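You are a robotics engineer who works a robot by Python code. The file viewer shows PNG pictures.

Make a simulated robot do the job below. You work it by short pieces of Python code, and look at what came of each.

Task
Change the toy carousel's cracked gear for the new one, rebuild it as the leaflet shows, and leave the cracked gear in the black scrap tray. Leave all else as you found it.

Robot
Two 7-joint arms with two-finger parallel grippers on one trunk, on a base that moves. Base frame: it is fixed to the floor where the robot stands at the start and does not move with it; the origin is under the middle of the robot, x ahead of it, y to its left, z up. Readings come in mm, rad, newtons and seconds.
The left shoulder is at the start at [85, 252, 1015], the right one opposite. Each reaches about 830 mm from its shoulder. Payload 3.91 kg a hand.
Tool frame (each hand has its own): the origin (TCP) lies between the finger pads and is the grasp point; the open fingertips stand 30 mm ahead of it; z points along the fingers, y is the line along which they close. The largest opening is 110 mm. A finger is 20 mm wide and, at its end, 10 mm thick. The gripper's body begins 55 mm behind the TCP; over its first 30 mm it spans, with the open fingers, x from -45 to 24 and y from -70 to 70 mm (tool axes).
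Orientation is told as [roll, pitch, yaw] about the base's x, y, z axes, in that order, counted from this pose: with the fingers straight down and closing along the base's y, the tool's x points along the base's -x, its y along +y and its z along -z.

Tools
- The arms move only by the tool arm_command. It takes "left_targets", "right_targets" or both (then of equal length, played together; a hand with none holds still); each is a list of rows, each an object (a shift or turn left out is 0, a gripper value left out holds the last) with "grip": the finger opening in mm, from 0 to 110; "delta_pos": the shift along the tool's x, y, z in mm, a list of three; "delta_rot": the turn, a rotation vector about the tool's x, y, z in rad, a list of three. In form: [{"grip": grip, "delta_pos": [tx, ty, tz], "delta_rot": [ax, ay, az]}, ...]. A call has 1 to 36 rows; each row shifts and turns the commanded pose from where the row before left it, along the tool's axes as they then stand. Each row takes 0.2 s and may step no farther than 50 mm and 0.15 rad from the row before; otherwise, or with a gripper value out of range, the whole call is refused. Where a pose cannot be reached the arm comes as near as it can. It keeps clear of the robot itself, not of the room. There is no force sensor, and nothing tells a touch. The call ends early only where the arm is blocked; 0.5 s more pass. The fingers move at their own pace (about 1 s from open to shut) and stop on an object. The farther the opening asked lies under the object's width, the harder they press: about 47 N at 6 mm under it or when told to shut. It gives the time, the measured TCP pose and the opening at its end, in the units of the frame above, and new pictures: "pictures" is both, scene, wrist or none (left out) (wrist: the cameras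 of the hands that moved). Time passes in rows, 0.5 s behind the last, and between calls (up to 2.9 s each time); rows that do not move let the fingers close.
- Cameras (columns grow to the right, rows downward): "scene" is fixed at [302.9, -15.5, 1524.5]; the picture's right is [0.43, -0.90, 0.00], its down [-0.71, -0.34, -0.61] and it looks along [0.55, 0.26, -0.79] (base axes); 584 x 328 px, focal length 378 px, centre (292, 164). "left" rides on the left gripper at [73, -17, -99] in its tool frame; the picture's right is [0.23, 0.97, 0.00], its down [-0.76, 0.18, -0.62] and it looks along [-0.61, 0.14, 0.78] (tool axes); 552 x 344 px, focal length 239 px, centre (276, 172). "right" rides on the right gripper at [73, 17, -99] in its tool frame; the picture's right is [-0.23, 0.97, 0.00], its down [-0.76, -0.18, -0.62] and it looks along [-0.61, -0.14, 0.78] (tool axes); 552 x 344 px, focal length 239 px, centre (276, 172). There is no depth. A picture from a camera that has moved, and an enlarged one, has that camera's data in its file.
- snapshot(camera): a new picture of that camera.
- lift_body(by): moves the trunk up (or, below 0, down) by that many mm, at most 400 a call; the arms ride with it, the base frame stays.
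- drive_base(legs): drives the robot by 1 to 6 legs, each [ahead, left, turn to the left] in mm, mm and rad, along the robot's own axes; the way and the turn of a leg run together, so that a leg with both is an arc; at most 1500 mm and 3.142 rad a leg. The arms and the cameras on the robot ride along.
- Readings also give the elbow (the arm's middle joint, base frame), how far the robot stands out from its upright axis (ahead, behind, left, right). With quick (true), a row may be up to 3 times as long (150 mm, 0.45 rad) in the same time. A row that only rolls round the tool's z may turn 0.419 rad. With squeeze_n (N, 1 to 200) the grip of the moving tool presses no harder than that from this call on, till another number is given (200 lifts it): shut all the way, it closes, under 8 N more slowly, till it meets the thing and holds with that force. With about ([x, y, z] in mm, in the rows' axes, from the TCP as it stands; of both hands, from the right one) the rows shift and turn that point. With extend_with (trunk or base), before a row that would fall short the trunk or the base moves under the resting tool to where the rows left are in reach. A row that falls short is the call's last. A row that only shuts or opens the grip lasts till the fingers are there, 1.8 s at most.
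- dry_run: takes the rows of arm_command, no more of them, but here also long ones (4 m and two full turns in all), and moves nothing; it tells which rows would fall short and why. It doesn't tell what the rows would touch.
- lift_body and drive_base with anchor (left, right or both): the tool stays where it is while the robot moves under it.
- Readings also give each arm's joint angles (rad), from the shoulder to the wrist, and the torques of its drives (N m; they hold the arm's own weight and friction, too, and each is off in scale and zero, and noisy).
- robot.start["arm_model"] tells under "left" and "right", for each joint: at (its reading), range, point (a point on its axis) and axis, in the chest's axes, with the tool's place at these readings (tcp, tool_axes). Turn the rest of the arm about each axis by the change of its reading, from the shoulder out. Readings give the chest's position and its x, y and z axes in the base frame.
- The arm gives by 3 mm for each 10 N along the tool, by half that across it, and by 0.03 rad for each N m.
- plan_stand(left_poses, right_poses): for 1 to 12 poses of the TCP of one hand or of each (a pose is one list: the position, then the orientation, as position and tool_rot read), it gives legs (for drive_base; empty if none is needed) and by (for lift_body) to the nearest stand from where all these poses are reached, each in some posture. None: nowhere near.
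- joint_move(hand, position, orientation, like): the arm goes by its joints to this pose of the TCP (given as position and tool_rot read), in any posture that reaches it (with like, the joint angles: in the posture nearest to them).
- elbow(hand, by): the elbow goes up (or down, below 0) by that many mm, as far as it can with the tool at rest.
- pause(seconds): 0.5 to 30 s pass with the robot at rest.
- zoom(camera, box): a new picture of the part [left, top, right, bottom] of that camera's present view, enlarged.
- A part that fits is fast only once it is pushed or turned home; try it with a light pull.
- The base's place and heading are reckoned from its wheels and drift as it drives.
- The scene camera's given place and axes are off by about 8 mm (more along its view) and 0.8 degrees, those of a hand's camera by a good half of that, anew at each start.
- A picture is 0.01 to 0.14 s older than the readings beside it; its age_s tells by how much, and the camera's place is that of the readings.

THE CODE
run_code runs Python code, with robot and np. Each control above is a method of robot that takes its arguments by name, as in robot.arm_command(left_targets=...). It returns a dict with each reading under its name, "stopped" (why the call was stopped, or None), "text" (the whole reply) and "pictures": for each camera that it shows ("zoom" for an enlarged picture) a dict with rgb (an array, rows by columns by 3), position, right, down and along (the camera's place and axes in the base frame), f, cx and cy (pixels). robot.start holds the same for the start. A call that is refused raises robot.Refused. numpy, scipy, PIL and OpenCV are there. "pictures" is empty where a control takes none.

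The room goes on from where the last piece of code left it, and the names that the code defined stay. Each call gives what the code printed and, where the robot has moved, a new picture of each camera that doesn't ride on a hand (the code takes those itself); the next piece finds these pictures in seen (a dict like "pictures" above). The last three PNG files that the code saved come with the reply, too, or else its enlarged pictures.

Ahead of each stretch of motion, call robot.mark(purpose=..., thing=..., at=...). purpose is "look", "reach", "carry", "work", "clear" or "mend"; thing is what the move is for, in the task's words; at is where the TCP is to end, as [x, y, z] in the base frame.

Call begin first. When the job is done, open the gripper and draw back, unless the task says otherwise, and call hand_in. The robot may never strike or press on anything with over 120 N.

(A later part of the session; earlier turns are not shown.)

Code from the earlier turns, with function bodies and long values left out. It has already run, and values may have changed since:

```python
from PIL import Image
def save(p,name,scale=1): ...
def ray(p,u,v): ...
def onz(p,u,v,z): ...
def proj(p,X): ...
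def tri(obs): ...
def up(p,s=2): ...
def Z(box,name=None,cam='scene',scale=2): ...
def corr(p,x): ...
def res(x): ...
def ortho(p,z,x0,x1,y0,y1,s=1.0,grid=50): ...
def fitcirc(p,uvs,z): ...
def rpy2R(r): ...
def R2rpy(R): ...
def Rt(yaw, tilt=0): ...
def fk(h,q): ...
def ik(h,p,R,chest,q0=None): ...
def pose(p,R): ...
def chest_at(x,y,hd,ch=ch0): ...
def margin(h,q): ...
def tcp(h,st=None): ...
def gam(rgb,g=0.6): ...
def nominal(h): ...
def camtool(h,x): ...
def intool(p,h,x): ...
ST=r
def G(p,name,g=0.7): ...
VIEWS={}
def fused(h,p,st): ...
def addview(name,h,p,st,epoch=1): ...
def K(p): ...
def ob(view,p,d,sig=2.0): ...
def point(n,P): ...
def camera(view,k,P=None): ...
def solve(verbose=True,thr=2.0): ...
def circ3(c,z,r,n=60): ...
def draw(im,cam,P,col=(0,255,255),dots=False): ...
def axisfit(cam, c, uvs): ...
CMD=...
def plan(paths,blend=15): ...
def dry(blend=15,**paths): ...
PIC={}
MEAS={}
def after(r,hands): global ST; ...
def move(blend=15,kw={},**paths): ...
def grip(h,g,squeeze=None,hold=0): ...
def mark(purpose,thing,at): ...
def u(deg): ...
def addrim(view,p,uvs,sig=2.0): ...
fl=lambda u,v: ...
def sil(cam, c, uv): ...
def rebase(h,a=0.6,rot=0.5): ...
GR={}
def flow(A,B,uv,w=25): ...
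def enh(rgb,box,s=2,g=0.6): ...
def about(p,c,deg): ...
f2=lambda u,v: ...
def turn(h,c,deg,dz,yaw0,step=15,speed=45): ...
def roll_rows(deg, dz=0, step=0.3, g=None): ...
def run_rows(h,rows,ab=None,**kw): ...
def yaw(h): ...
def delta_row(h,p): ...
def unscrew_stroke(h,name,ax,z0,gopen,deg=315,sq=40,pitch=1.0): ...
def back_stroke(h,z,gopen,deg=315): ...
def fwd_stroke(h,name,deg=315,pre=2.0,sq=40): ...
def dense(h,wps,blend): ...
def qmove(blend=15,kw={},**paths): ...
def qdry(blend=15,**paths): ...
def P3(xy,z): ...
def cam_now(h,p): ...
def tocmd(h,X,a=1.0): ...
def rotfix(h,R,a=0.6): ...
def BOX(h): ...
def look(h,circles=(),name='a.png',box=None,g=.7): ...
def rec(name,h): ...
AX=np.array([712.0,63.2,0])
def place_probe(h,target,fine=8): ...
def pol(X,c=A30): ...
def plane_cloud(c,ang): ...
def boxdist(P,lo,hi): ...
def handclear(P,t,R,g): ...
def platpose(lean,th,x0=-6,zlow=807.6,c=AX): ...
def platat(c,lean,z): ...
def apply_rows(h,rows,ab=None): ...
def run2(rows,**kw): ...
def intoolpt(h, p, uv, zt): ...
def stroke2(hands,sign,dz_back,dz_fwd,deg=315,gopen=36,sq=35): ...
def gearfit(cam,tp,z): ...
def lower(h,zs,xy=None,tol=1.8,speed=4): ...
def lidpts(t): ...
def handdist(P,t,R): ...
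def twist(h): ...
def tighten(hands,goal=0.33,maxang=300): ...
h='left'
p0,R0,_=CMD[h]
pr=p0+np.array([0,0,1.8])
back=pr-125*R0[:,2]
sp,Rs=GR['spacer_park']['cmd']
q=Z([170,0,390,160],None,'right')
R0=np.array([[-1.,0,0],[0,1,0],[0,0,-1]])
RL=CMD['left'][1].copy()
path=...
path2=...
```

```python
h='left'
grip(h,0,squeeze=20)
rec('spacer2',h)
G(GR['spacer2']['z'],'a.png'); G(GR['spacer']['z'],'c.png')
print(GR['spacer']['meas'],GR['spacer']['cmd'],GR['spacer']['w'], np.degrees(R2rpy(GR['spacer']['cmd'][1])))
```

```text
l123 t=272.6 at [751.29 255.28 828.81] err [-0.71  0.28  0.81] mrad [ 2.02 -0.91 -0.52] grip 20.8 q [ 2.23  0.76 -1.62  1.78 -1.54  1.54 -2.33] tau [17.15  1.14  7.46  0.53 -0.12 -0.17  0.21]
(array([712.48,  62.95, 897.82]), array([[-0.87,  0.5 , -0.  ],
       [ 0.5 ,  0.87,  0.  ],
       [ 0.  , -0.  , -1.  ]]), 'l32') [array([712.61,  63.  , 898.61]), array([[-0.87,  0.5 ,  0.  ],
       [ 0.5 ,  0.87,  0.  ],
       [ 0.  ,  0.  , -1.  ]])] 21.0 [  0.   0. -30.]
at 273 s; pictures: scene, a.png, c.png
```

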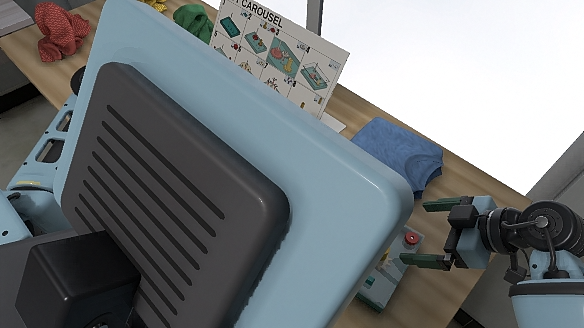

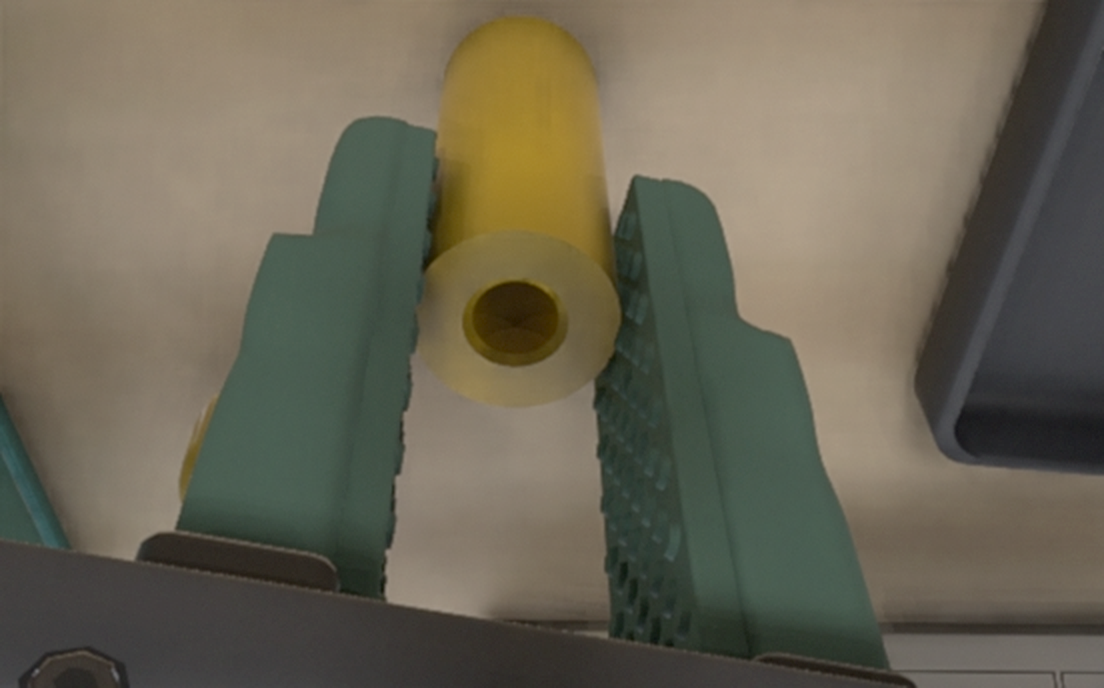

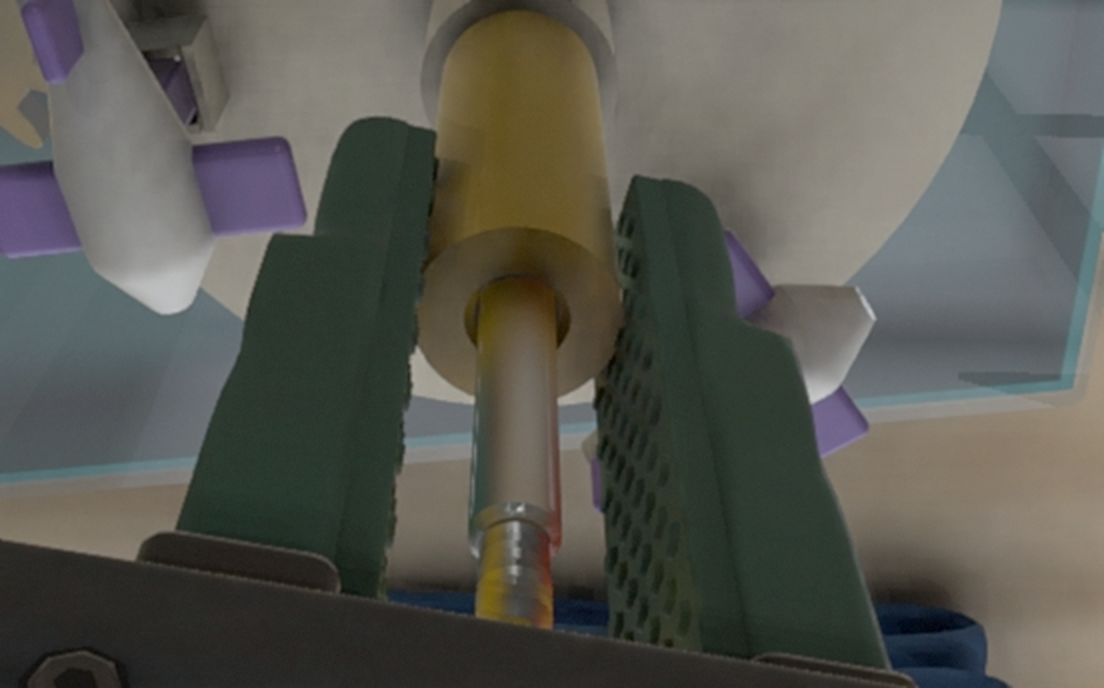

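```python
mark('carry','spacer',(712.2,63,898))
path=[(P3(sp[:2],880),Rs,0,28),(np.array([735,190,985.]),Rs,0,45),(np.array([716,90,1016.]),Rs,0,40),(np.array([712.2,63,1014.]),Rs,0,18),(np.array([712.2,63,1006.]),Rs,0,6)]
dry(left=path)
move(left=path,blend=20)
p=look('left',name='a.png',box=[220,100,330,180])
q=Z([220,150,380,250],None,'right'); Image.fromarray(gam(q['rgb'],.7)[::-1,::-1]).save('b.png')
```

```text
12 rows: every row is in reach
l124 t=275.4 at [ 711.98   62.96 1006.49] err [-0.22 -0.04  0.49] mrad [ 1.51 -0.38 -1.28] grip 20.8 q [ 2.49  0.16 -1.47  1.24 -1.32  1.81 -2.22] tau [19.12  2.97  6.43 -0.9  -0.11 -0.24  0.16]
at 275 s; pictures: scene, a.png, b.png
```

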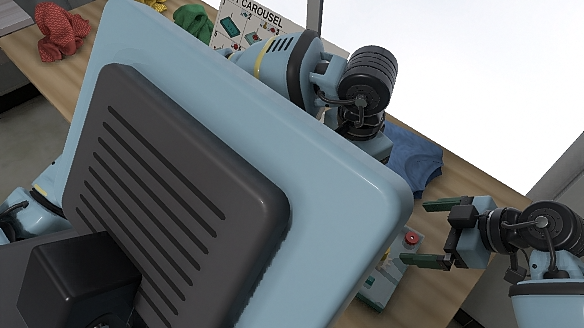

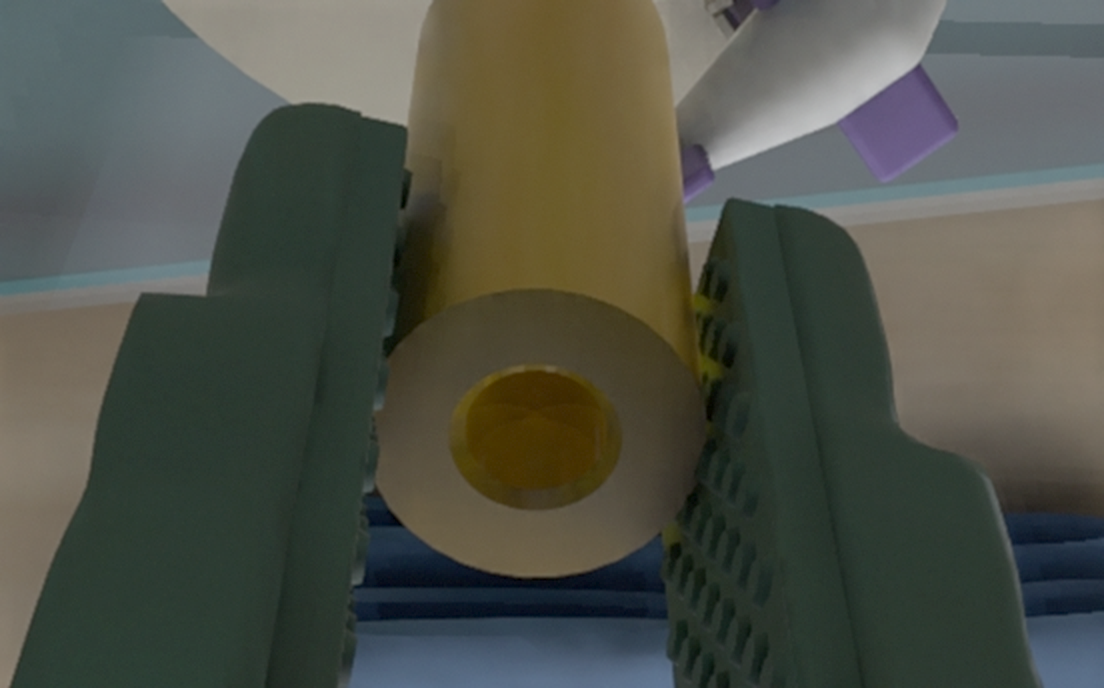

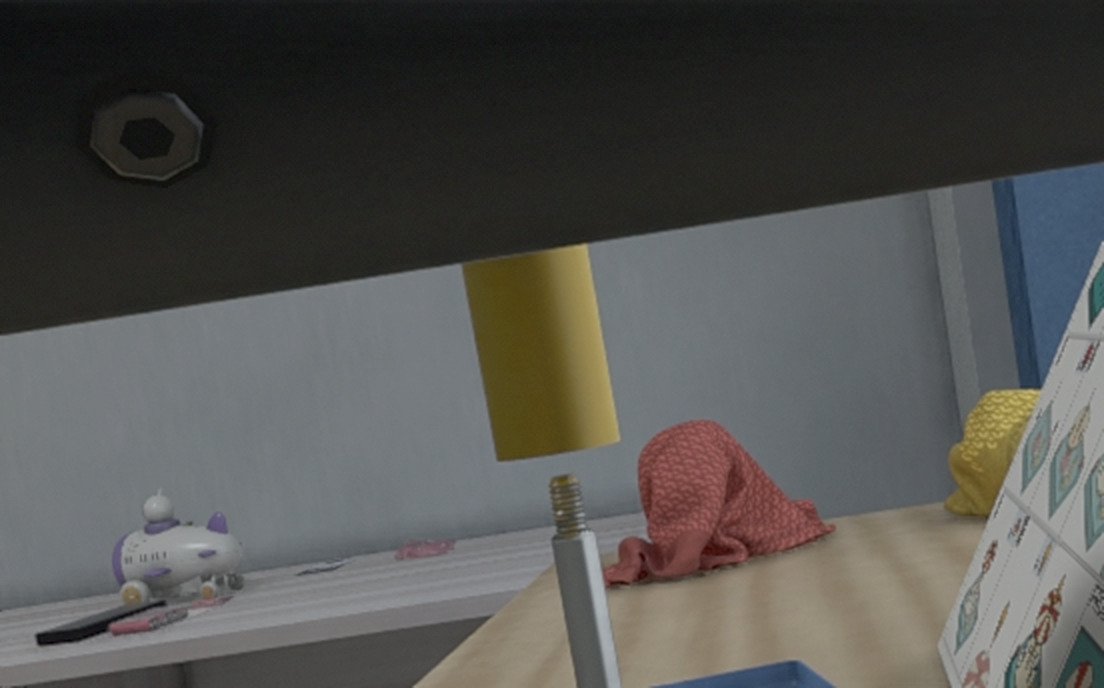

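```python
p=look('left',name='a.png',box=[215,30,335,130])
cam=cam_now('left',p)
for z in (829,880,920): print(z,proj(cam,P3(AX,z)))
print(proj(cam,MEAS['left'][0]+[0,0,-70.1]))
```

```text
829 [546.31 255.22]
880 [545.63 357.98]
920 [544.91 468.79]
[542.33 525.99]
at 275 s; pictures: a.png
```

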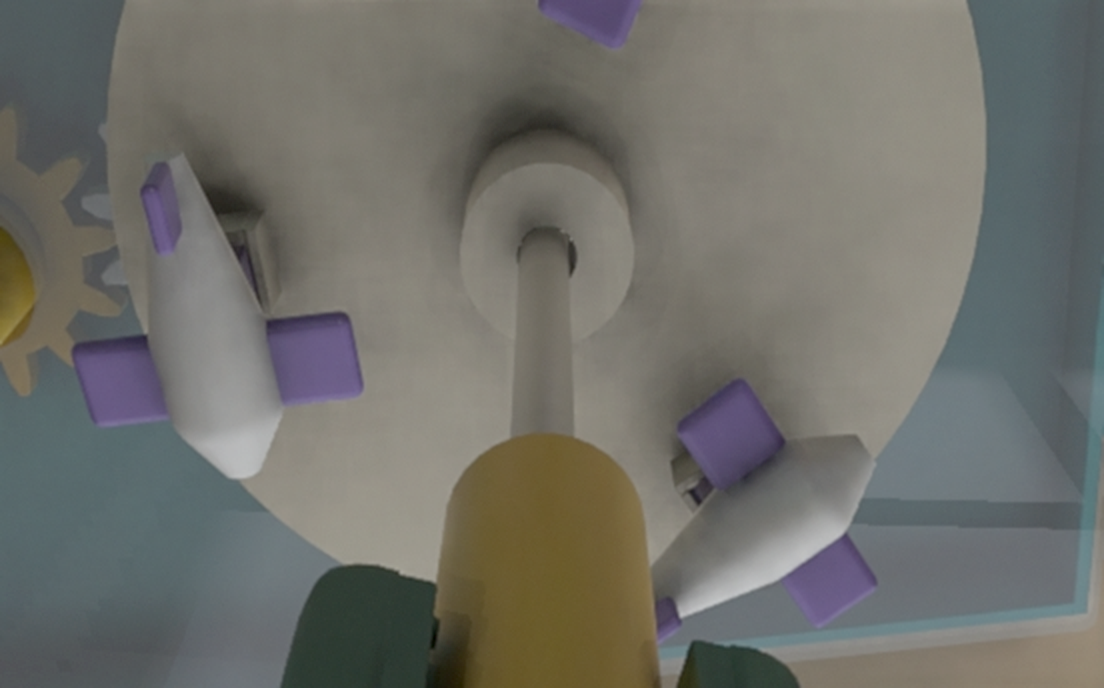

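```python
xy=CMD['left'][0][:2]+np.array([0.2,-0.2])
ok=lower('left',[982],xy=xy,speed=6)
if ok: ok=lower('left',[905],xy=xy,speed=18)
if ok: ok=lower('left',[897.6],xy=xy,speed=4,tol=1.0)
print(ok)
p=look('left',name='a.png')
q=Z([200,60,380,230],None,'right'); Image.fromarray(gam(q['rgb'],.7)[::-1,::-1]).save('b.png')
```

```text
l125 t=276.8 at [711.65  62.57 982.5 ] err [-0.75 -0.23  1.  ] mrad [ 0.58 -1.21 -1.49] grip 20.8 q [ 2.46  0.17 -1.5   1.29 -1.33  1.76 -2.21] tau [19.05  2.24  6.68 -0.59 -0.19 -0.27  0.25]
l126 t=278.4 at [711.78  63.25 905.2 ] err [-0.62  0.45  0.8 ] mrad [ 2.96 -0.99 -1.38] grip 21.0 q [ 2.34  0.21 -1.56  1.39 -1.42  1.64 -2.17] tau [19.23  2.36  7.02  0.12 -0.23 -0.26  0.23]
l127 t=279.1 at [712.53  62.22 898.37] err [ 0.13 -0.58  1.37] mrad [-0.68 -1.71 -2.  ] grip 21.0 q [ 2.33  0.21 -1.57  1.39 -1.43  1.63 -2.16] tau [18.62  1.94  6.53 -0.06 -0.23 -0.29  0.18]
True
at 279 s; pictures: scene, a.png, b.png
```

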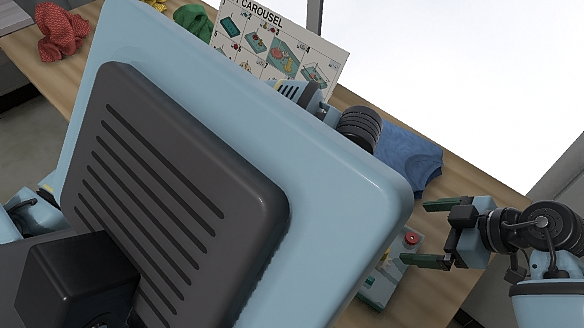

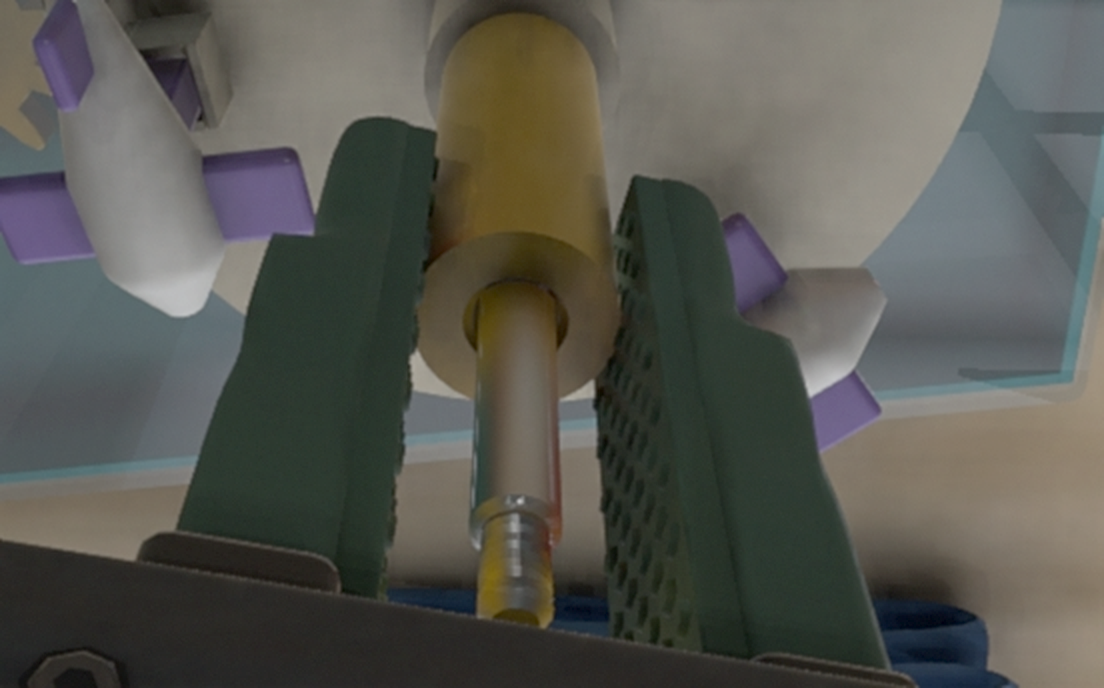

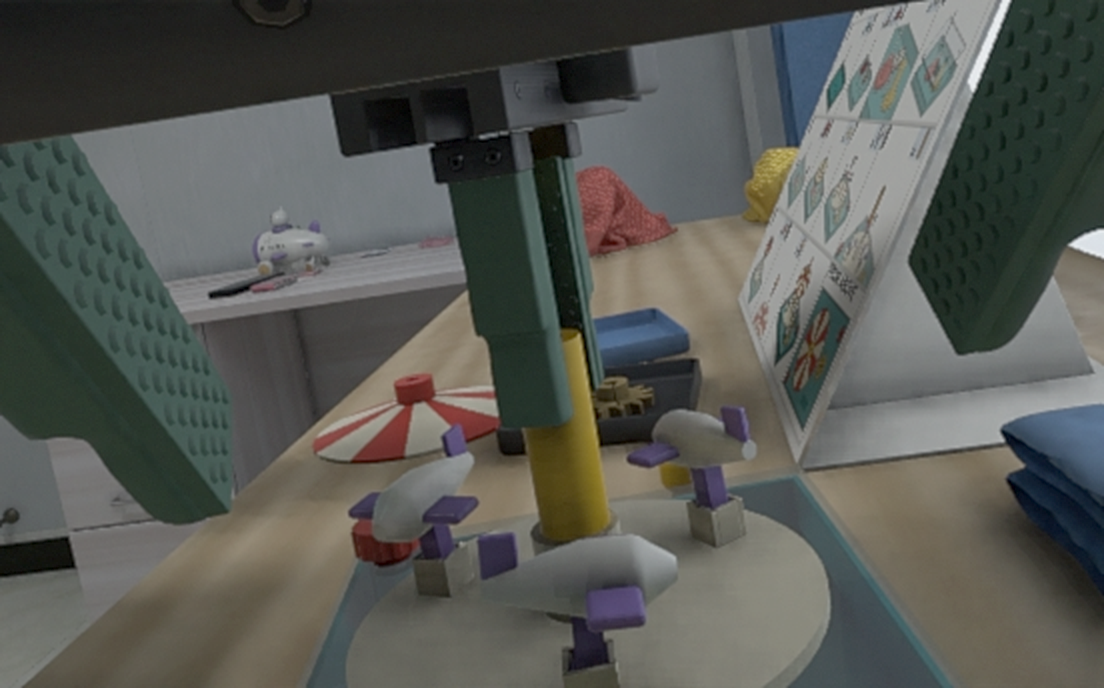

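```python
h='left'
pr=CMD[h][0]+np.array([0,0,1.0])
mark('clear','spacer',(712,63,975))
run_rows(h,[dict(delta_pos=delta_row(h,pr),grip=40.),dict(grip=40.)])
p=look('left',name='a.png',circles=[(AX,888,10.75),(AX,829,10.75),(AX,920.5,4)])
cam=cam_now('left',p)
print(GR['canopy_park']['cmd'],GR['canopy_park']['meas'][0],GR['canopy_park']['open'][0] if isinstance(GR['canopy_park']['open'],tuple) else None)
q=Z([240,90,340,190],None,'right'); im=gam(q['rgb'],.7).copy(); cq=cam_now('right',q)
for c,z,r_ in [(AX,888,10.75),(AX,829,10.75),(AX,920.5,4)]: draw(im,cq,circ3(c,z,r_))
Image.fromarray(im[::-1,::-1]).save('b.png')
```

```text
l128 t=279.6 at [712.55  62.21 898.28] err [ 0.15 -0.59  0.28] mrad [-0.82 -1.94 -2.01] grip 40.0 q [ 2.33  0.21 -1.57  1.4  -1.43  1.63 -2.16] tau [19.64  2.04  7.14 -0.08 -0.16 -0.18  0.19]
[array([669.  , 462.  , 809.28]), array([[-0.87,  0.5 ,  0.  ],
       [ 0.5 ,  0.87,  0.  ],
       [ 0.  ,  0.  , -1.  ]])] [671.96 461.65 810.61] {'position': array([597.7, 484.3, 909.3]), 'right': array([ 0.29,  0.96, -0.  ]), 'down': array([ 0.75, -0.23,  0.62]), 'along': array([ 0.59, -0.18, -0.78]), 'f': 1263.0, 'cx': 530.8, 'cy': 434.0, 'age_s': 0.105, 'rgb': array([[[130,  40,  37],
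        [130,  40,  37],
        [129,  39,  36],
        ...,
        [158, 151, 136],
        [159, 152, 137],
        [159, 152, 138]],

       [[130,  40,  37],
        [130,  40,  37],
        [129,  39,  36],
        ...,
        [158, 151, 136],
        [159, 152, 137],
        [159, 152, 138]],

       [[130,  40,  37],
        [130,  40,  37],
        [130,  40,  37],
        ...,
        [157, 151, 135],
        [158, 151, 136],
        [158, 151, 137]],

       ...,

       [[ 38,  38,  38],
        [ 38,  38,  38],
        [ 39,  39,  39],
        ...,
        [ 50,  64,  89],
        [ 50,  63,  89],
        [ 50,  63,  89]],

       [[ 40,  40,  40],
        [ 40,  40,  40],
        [ 40,  40,  40],
        ...,
        [ 50,  64,  88],
        [ 51,  65,  90],
        [ 51,  65,  90]],

       [[ 41,  41,  40],
        [ 41,  41,  40],
        [ 41,  40,  41],
        ...,
        [ 50,  64,  88],
        [ 51,  65,  90],
        [ 51,  65,  90]]], shape=(688, 1104, 3), dtype=uint8)}
at 280 s; pictures: scene, a.png, b.png
```

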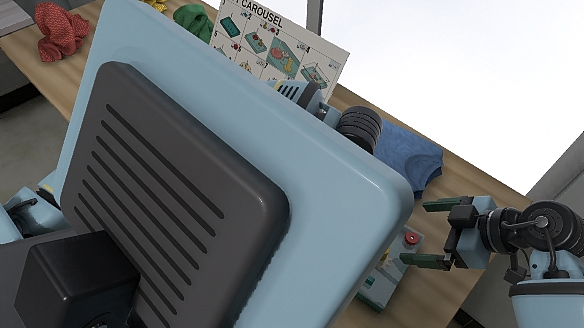

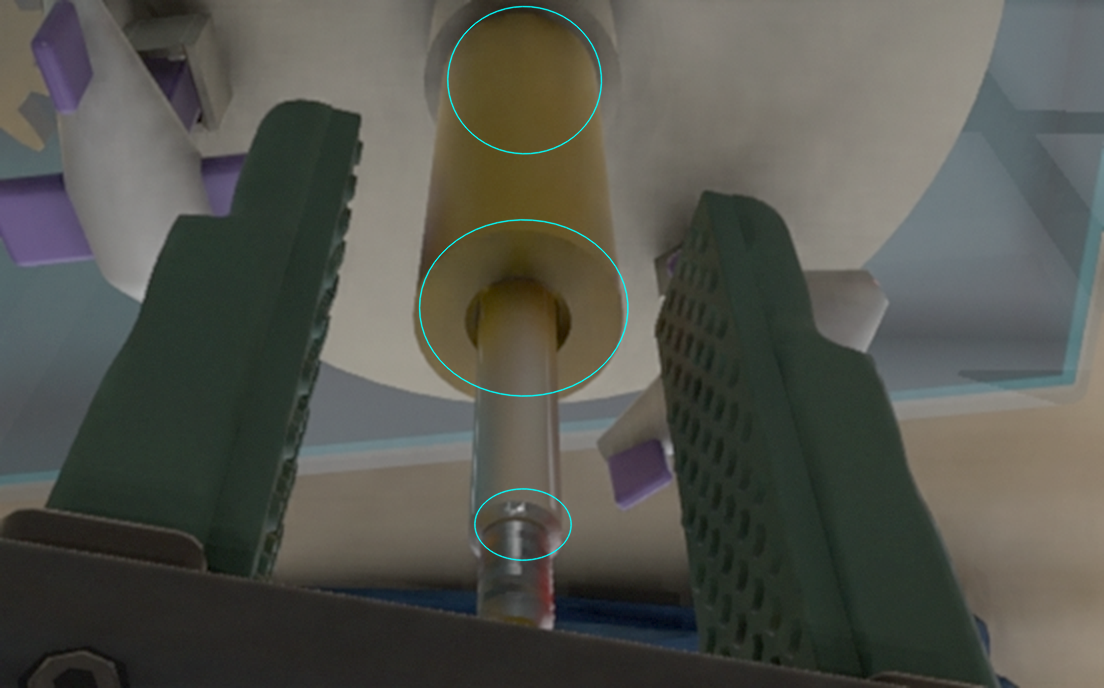

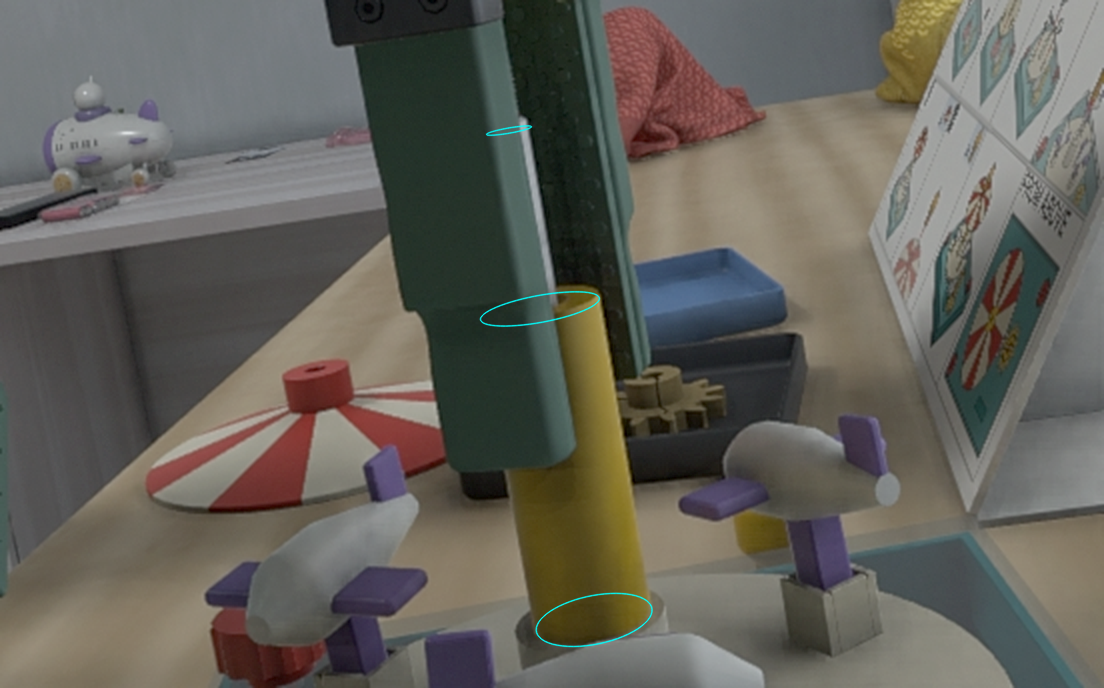

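```python
h='left'
cp=np.array([671.4,461.8])
pz=CMD[h][0].copy()
path=[(P3(pz[:2],972),Rs,40,30),(np.array([700,200,975.]),Rs,40,48),(P3(cp,880),Rs,40,48),(P3(cp,835),Rs,40,24),(P3(cp,810.6),Rs,40,12)]
dry(left=path)
mark('reach','canopy',P3(cp,810.6))
move(left=path,blend=12)
p=look('left',name='a.png'); G(GR['canopy_park']['open'][0],'c.png')
```

```text
18 rows: every row is in reach
l129 t=283.6 at [670.87 461.34 810.74] err [-0.53 -0.46  0.14] mrad [ 0.88 -2.71 -1.26] grip 40.0 q [ 2.15  1.46 -1.58  2.24 -1.6   1.54 -2.57] tau [ 8.61  2.1   6.32  1.12 -0.2  -0.24  0.24]
at 284 s; pictures: scene, a.png, c.png
```

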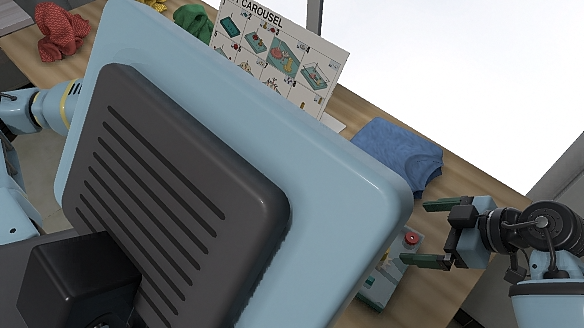

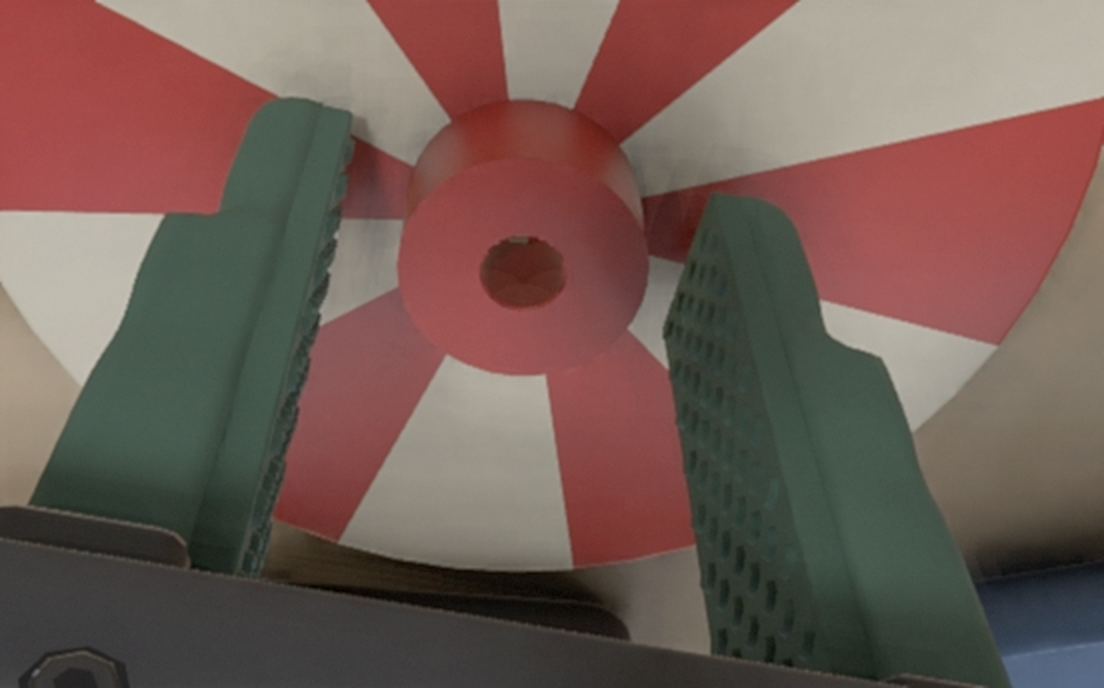

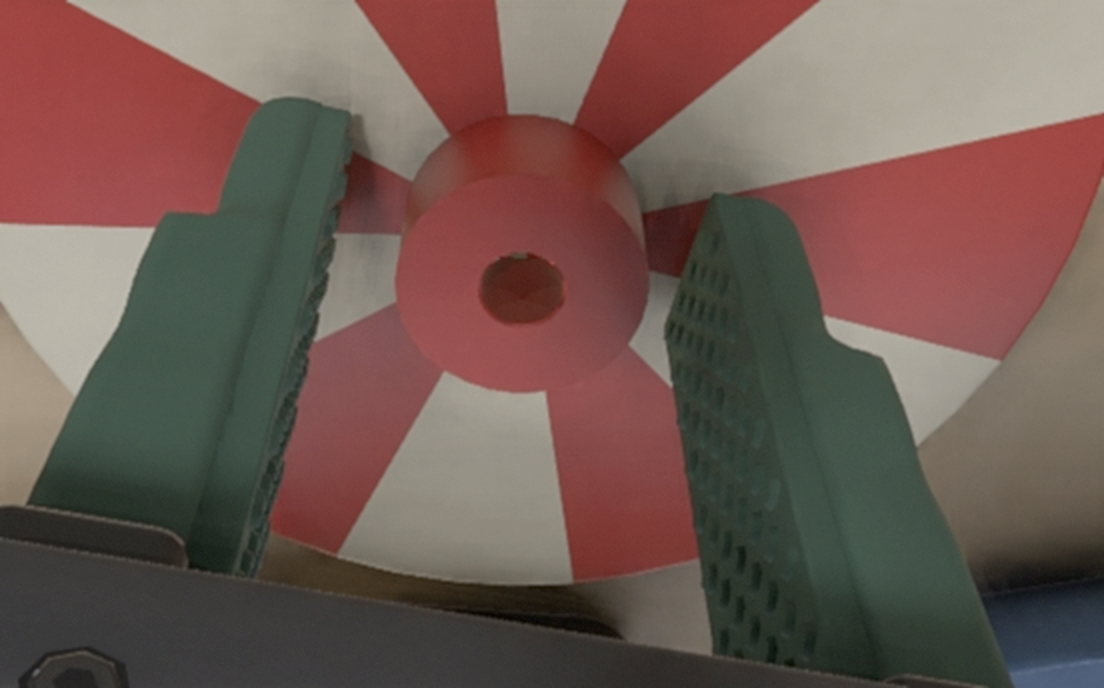

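```python
h='left'
grip(h,0,squeeze=25)
rec('canopy2',h); G(GR['canopy2']['z'],'c.png')
mark('carry','canopy',(712,63,941))
path=[(P3(cp,860),Rs,0,20),(np.array([680,350,975.]),Rs,0,42),(np.array([700,190,1002.]),Rs,0,45),(np.array([712.0,63,1000.]),Rs,0,30),(np.array([712.0,63,990.]),Rs,0,6)]
dry(left=path)
move(left=path,blend=15)
p=look('left',name='a.png')
q=Z([170,120,410,270],None,'right'); Image.fromarray(gam(q['rgb'],.7)[::-1,::-1]).save('b.png')
```

```text
l130 t=284.7 at [670.89 461.33 810.76] err [-0.51 -0.47  0.16] mrad [ 0.71 -3.   -1.13] grip 27.3 q [ 2.15  1.46 -1.58  2.24 -1.6   1.54 -2.57] tau [ 8.89  1.47  6.5   0.93 -0.15 -0.16  0.21]
18 rows: every row is in reach
l131 t=288.7 at [710.87  61.69 991.04] err [-1.13 -1.31  1.04] mrad [ 1.11 -2.79 -1.53] grip 27.2 q [ 2.47  0.17 -1.49  1.28 -1.33  1.78 -2.21] tau [19.79  2.95  6.89 -0.48 -0.19 -0.23  0.23]
at 289 s; pictures: scene, c.png, a.png, b.png
```

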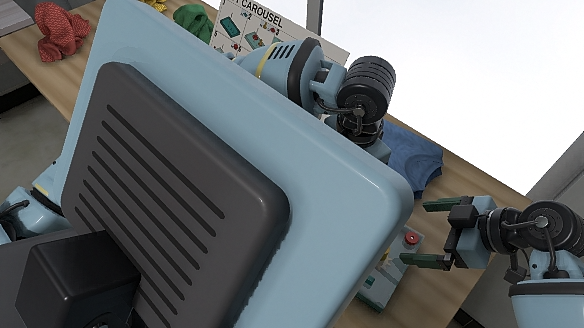

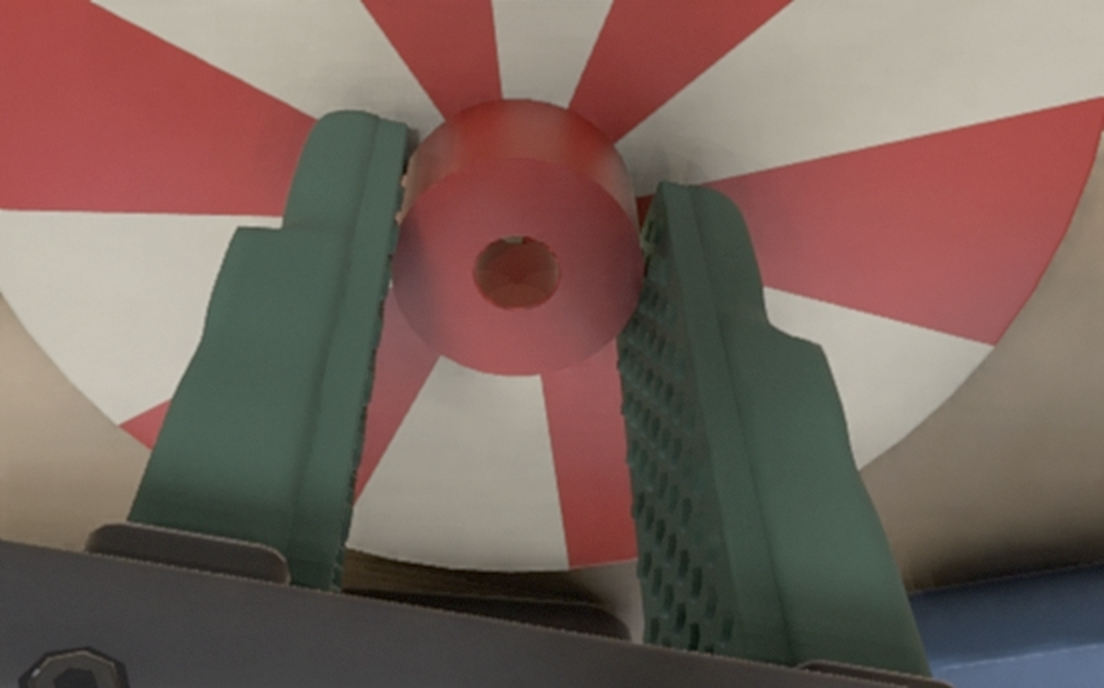

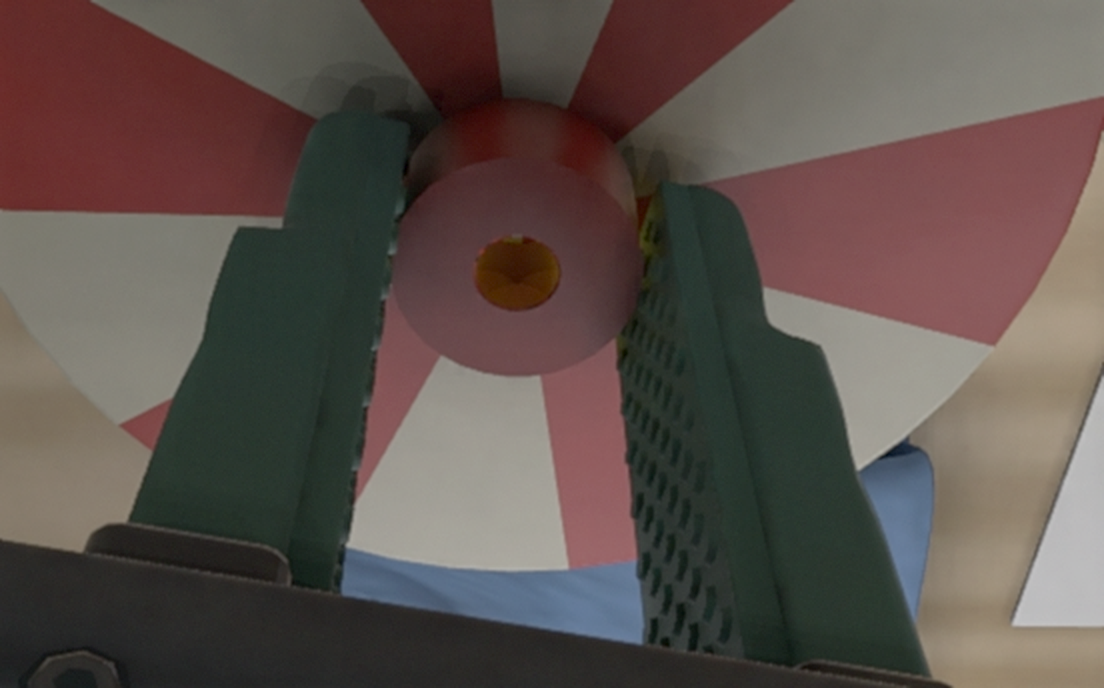

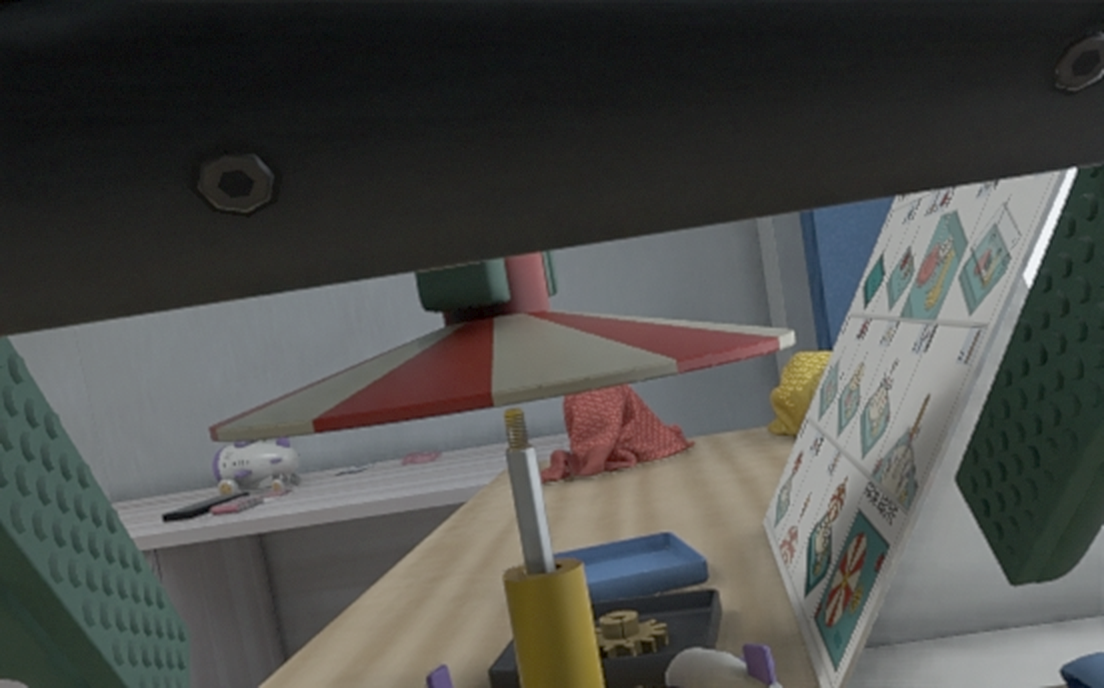

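```python
t,R,_=MEAS['left']
hc=intoolpt('left',p,(517,273),19.1); print('hole tool',hc)
hb=t+R@np.array([hc[0],hc[1],52.]); print('hole bottom',hb)
hs=intoolpt('left',GR['spacer2']['z'],(515.5,323),11.0); print('spacer tool',hs)
for v in ('l124','l125','l126','l127'):
    V=VIEWS[v]; print(v,V['t']+V['R']@np.array([hs[0],hs[1],min(70,V['t'][2]-900) if V['t'][2]>920 else 11]))
h0=intoolpt('left',GR['canopy']['z'],(516,278),20.); t0_,R0_,_=GR['canopy']['meas']; print('orig',h0,t0_+R0_@h0)
cq=cam_now('right',q)
print('rim centre px', fl((212+794)/2,(436+340)/2), 'proj hole',proj(cq,hb),'mast tip px',fl(514,410),proj(cq,P3(AX,931.6)))
```

```text
hole tool [ 0.26 -0.02 19.1 ]
hole bottom [710.78  61.85 939.04]
spacer tool [-0.93  0.14 11.  ]
l124 [712.89  62.72 936.49]
l125 [712.61  62.27 912.51]
l126 [712.67  62.94 894.2 ]
l127 [713.42  61.87 887.37]
orig [-0.92  0.13 20.  ] [712.72  62.39 921.02]
rim centre px (601.0, 300.0) proj hole [596.6  302.31] mast tip px (590, 278) [587.9  275.37]
at 289 s; pictures: none, as the robot has not moved
```

```python
h='left'
xy=CMD[h][0][:2]+np.array([1.5,0.1])
ok=lower(h,[986],xy=xy,speed=3)
t,R,_=MEAS[h]; print('hole bottom',t+R@np.array([hc[0],hc[1],52.]))
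q=Z([170,120,410,270],None,'right'); Image.fromarray(gam(q['rgb'],.7)[::-1,::-1]).save('b.png')
```

```text
l132 t=289.5 at [712.34  62.3  986.39] err [-1.16 -0.8   0.99] mrad [-0.01 -1.52 -0.72] grip 27.2 q [ 2.47  0.17 -1.51  1.28 -1.33  1.76 -2.21] tau [20.06  2.96  6.98 -0.59 -0.17 -0.17  0.22]
hole bottom [712.18  62.4  934.39]
at 290 s; pictures: scene, b.png
```

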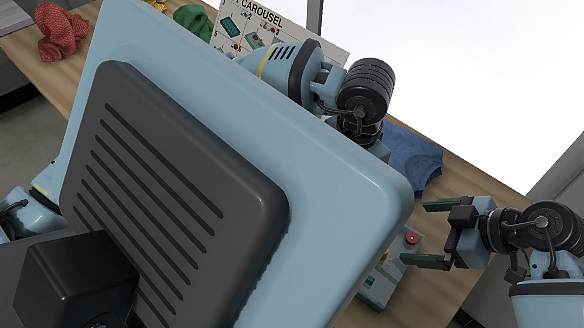

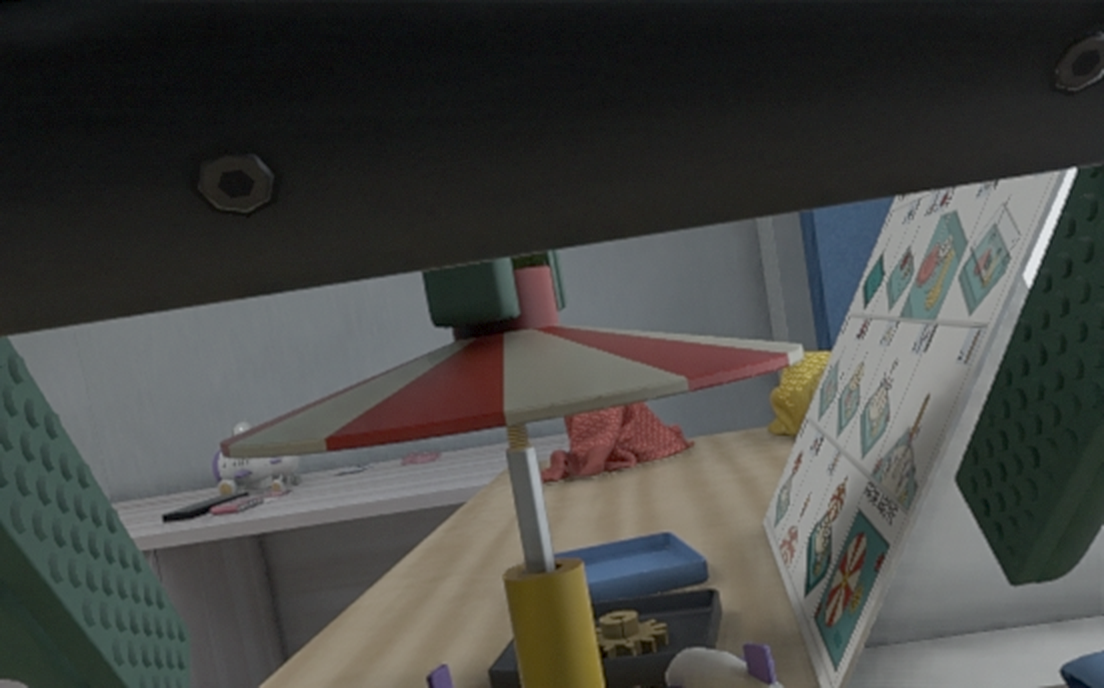

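```python
h='left'
xy=CMD[h][0][:2]+np.array([0.1,-0.1])
ok=lower(h,[977,967],xy=xy,speed=4,tol=1.8)
if ok: ok=lower(h,[945],xy=xy,speed=8)
if ok: ok=lower(h,[940],xy=xy,speed=3,tol=1.0)
print(ok)
p=look('left',name='a.png'); G(GR['canopy']['z'],'c.png')
q=Z([170,90,410,240],None,'right'); Image.fromarray(gam(q['rgb'],.7)[::-1,::-1]).save('b.png')
```

```text
l133 t=290.6 at [712.85  61.55 976.63] err [-0.75 -1.45  0.23] mrad [ 0.05 -3.19 -1.5 ] grip 27.2 q [ 2.45  0.17 -1.51  1.3  -1.34  1.74 -2.21] tau [19.64  2.89  6.77 -0.46 -0.21 -0.25  0.22]
l134 t=291.4 at [711.73  62.19 966.65] err [-1.87 -0.81  0.25] mrad [ 1.96  1.49 -1.39] grip 27.2 q [ 2.44  0.18 -1.52  1.31 -1.35  1.73 -2.2 ] tau [19.83  3.48  6.85 -0.82 -0.69 -0.36  0.19]
l135 t=292.4 at [712.17  62.6  946.31] err [-1.43 -0.4   1.57] mrad [ 0.84 -1.07 -0.26] grip 27.2 q [ 2.4   0.19 -1.53  1.35 -1.37  1.7  -2.19] tau [19.63  3.62  6.48 -0.9  -0.77 -0.2   0.23]
l136 t=293.0 at [712.48  62.25 941.49] err [-1.12 -0.75  2.09] mrad [ 1.78 -1.1  -2.27] grip 27.2 q [ 2.4   0.19 -1.54  1.35 -1.38  1.69 -2.19] tau [19.2   2.67  6.25 -1.69 -1.1  -0.61  0.17]
resistance at 941.4880724666198
False
at 293 s; pictures: scene, a.png, c.png, b.png
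```

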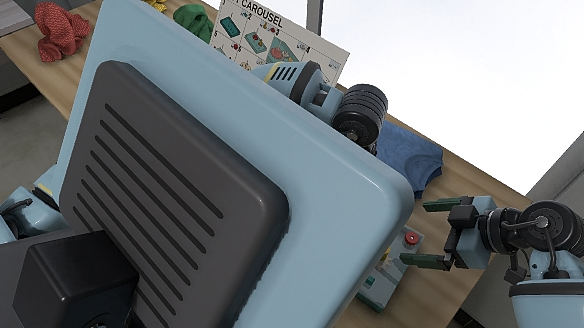

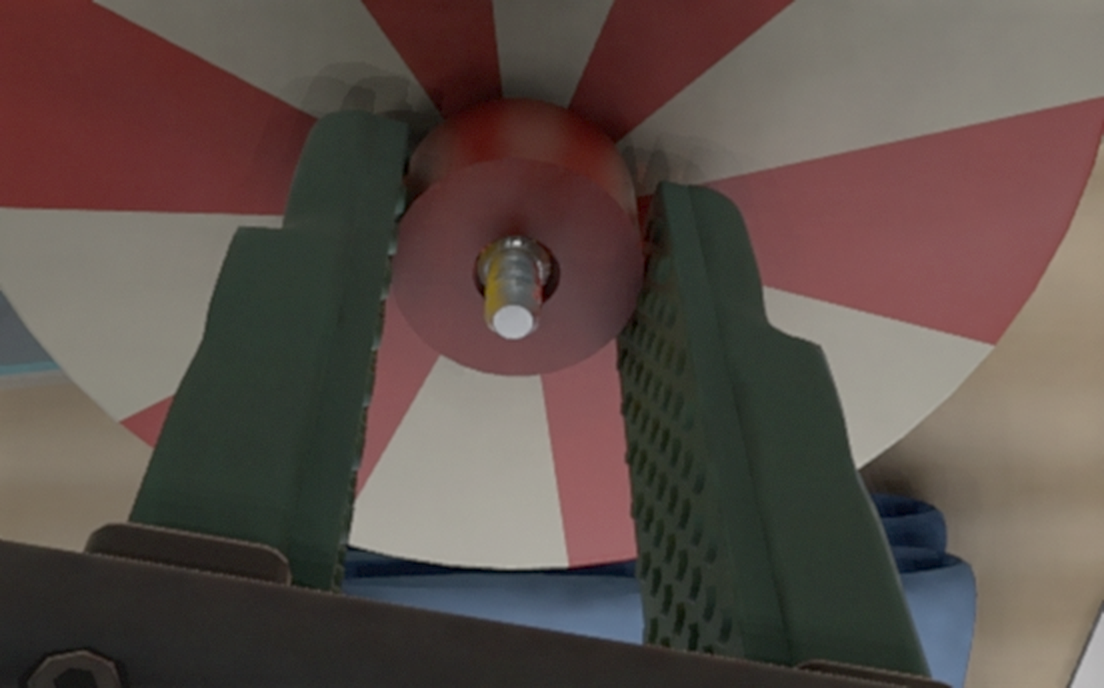

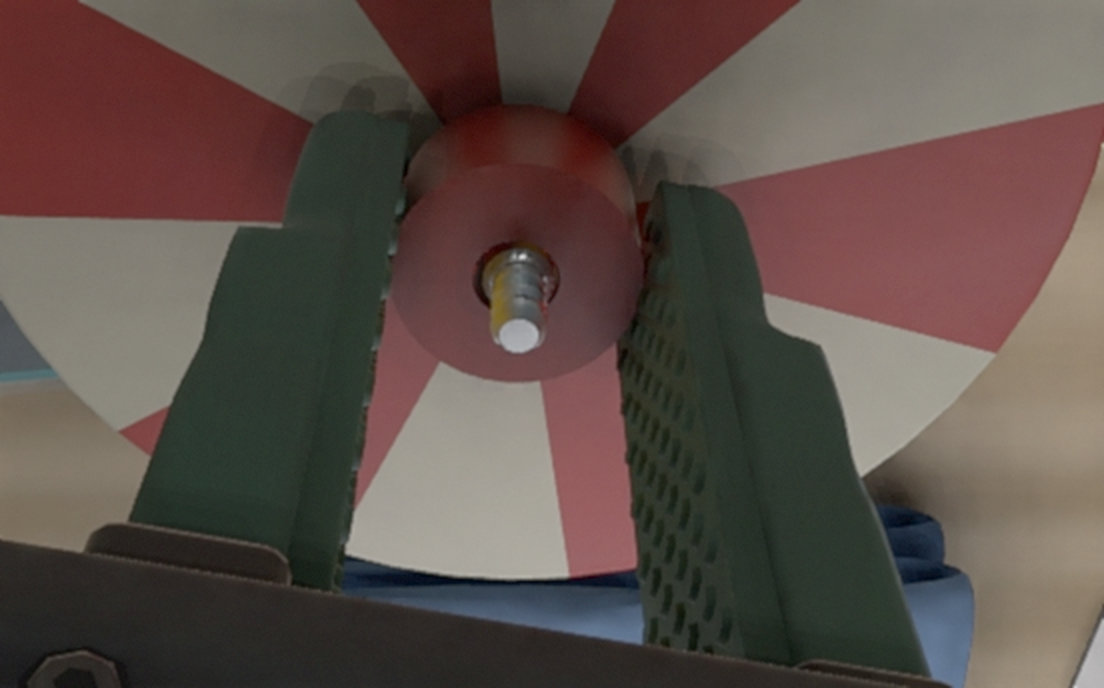

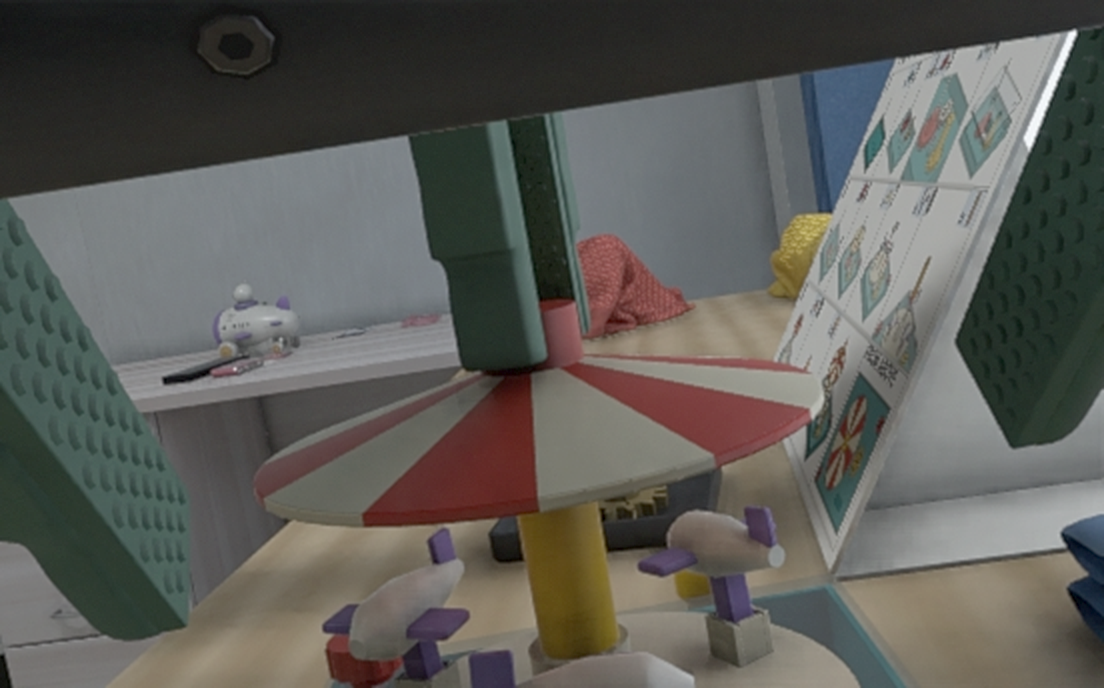

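```python
h='left'
pr=CMD[h][0]+np.array([-1.0,-0.5,0.9])
mark('clear','canopy',(712.5,62.5,975))
run_rows(h,[dict(delta_pos=delta_row(h,pr)),dict(grip=44.)])
p=look('left',name='a.png'); CAN_OPEN=(p,MEAS[h])
print(GR['fin_park']['cmd'],GR['fin_park']['meas'],np.degrees(R2rpy(GR['fin_park']['cmd'][1])))
print(GR['fin']['cmd'],GR['fin']['meas'])
G(GR['fin_park']['z'],'b.png'); G(GR['fin_park']['open'][0],'c.png')
```

```text
l137 t=293.7 at [713.57  61.68 941.  ] err [ 0.97 -0.82  0.7 ] mrad [ 0.59 -1.79 -0.07] grip 44.2 q [ 2.4   0.19 -1.54  1.35 -1.38  1.69 -2.19] tau [19.72  1.62  6.83 -0.29 -0.11 -0.22  0.2 ]
[array([790. , 205. , 797.7]), array([[-0.94,  0.34,  0.  ],
       [ 0.34,  0.94,  0.  ],
       [ 0.  ,  0.  , -1.  ]])] (array([791.23, 206.45, 797.87]), array([[-0.94,  0.34,  0.  ],
       [ 0.34,  0.94,  0.  ],
       [-0.  ,  0.  , -1.  ]]), 'l21') [  0.   0. -20.]
[array([712.25,  62.14, 963.  ]), array([[-0.87,  0.5 ,  0.  ],
       [ 0.5 ,  0.87, -0.  ],
       [ 0.  , -0.  , -1.  ]])] (array([713.93,  62.11, 963.24]), array([[-0.87,  0.5 , -0.  ],
       [ 0.5 ,  0.87, -0.  ],
       [ 0.  , -0.  , -1.  ]]), 'l4')
at 294 s; pictures: scene, a.png, b.png, c.png
```

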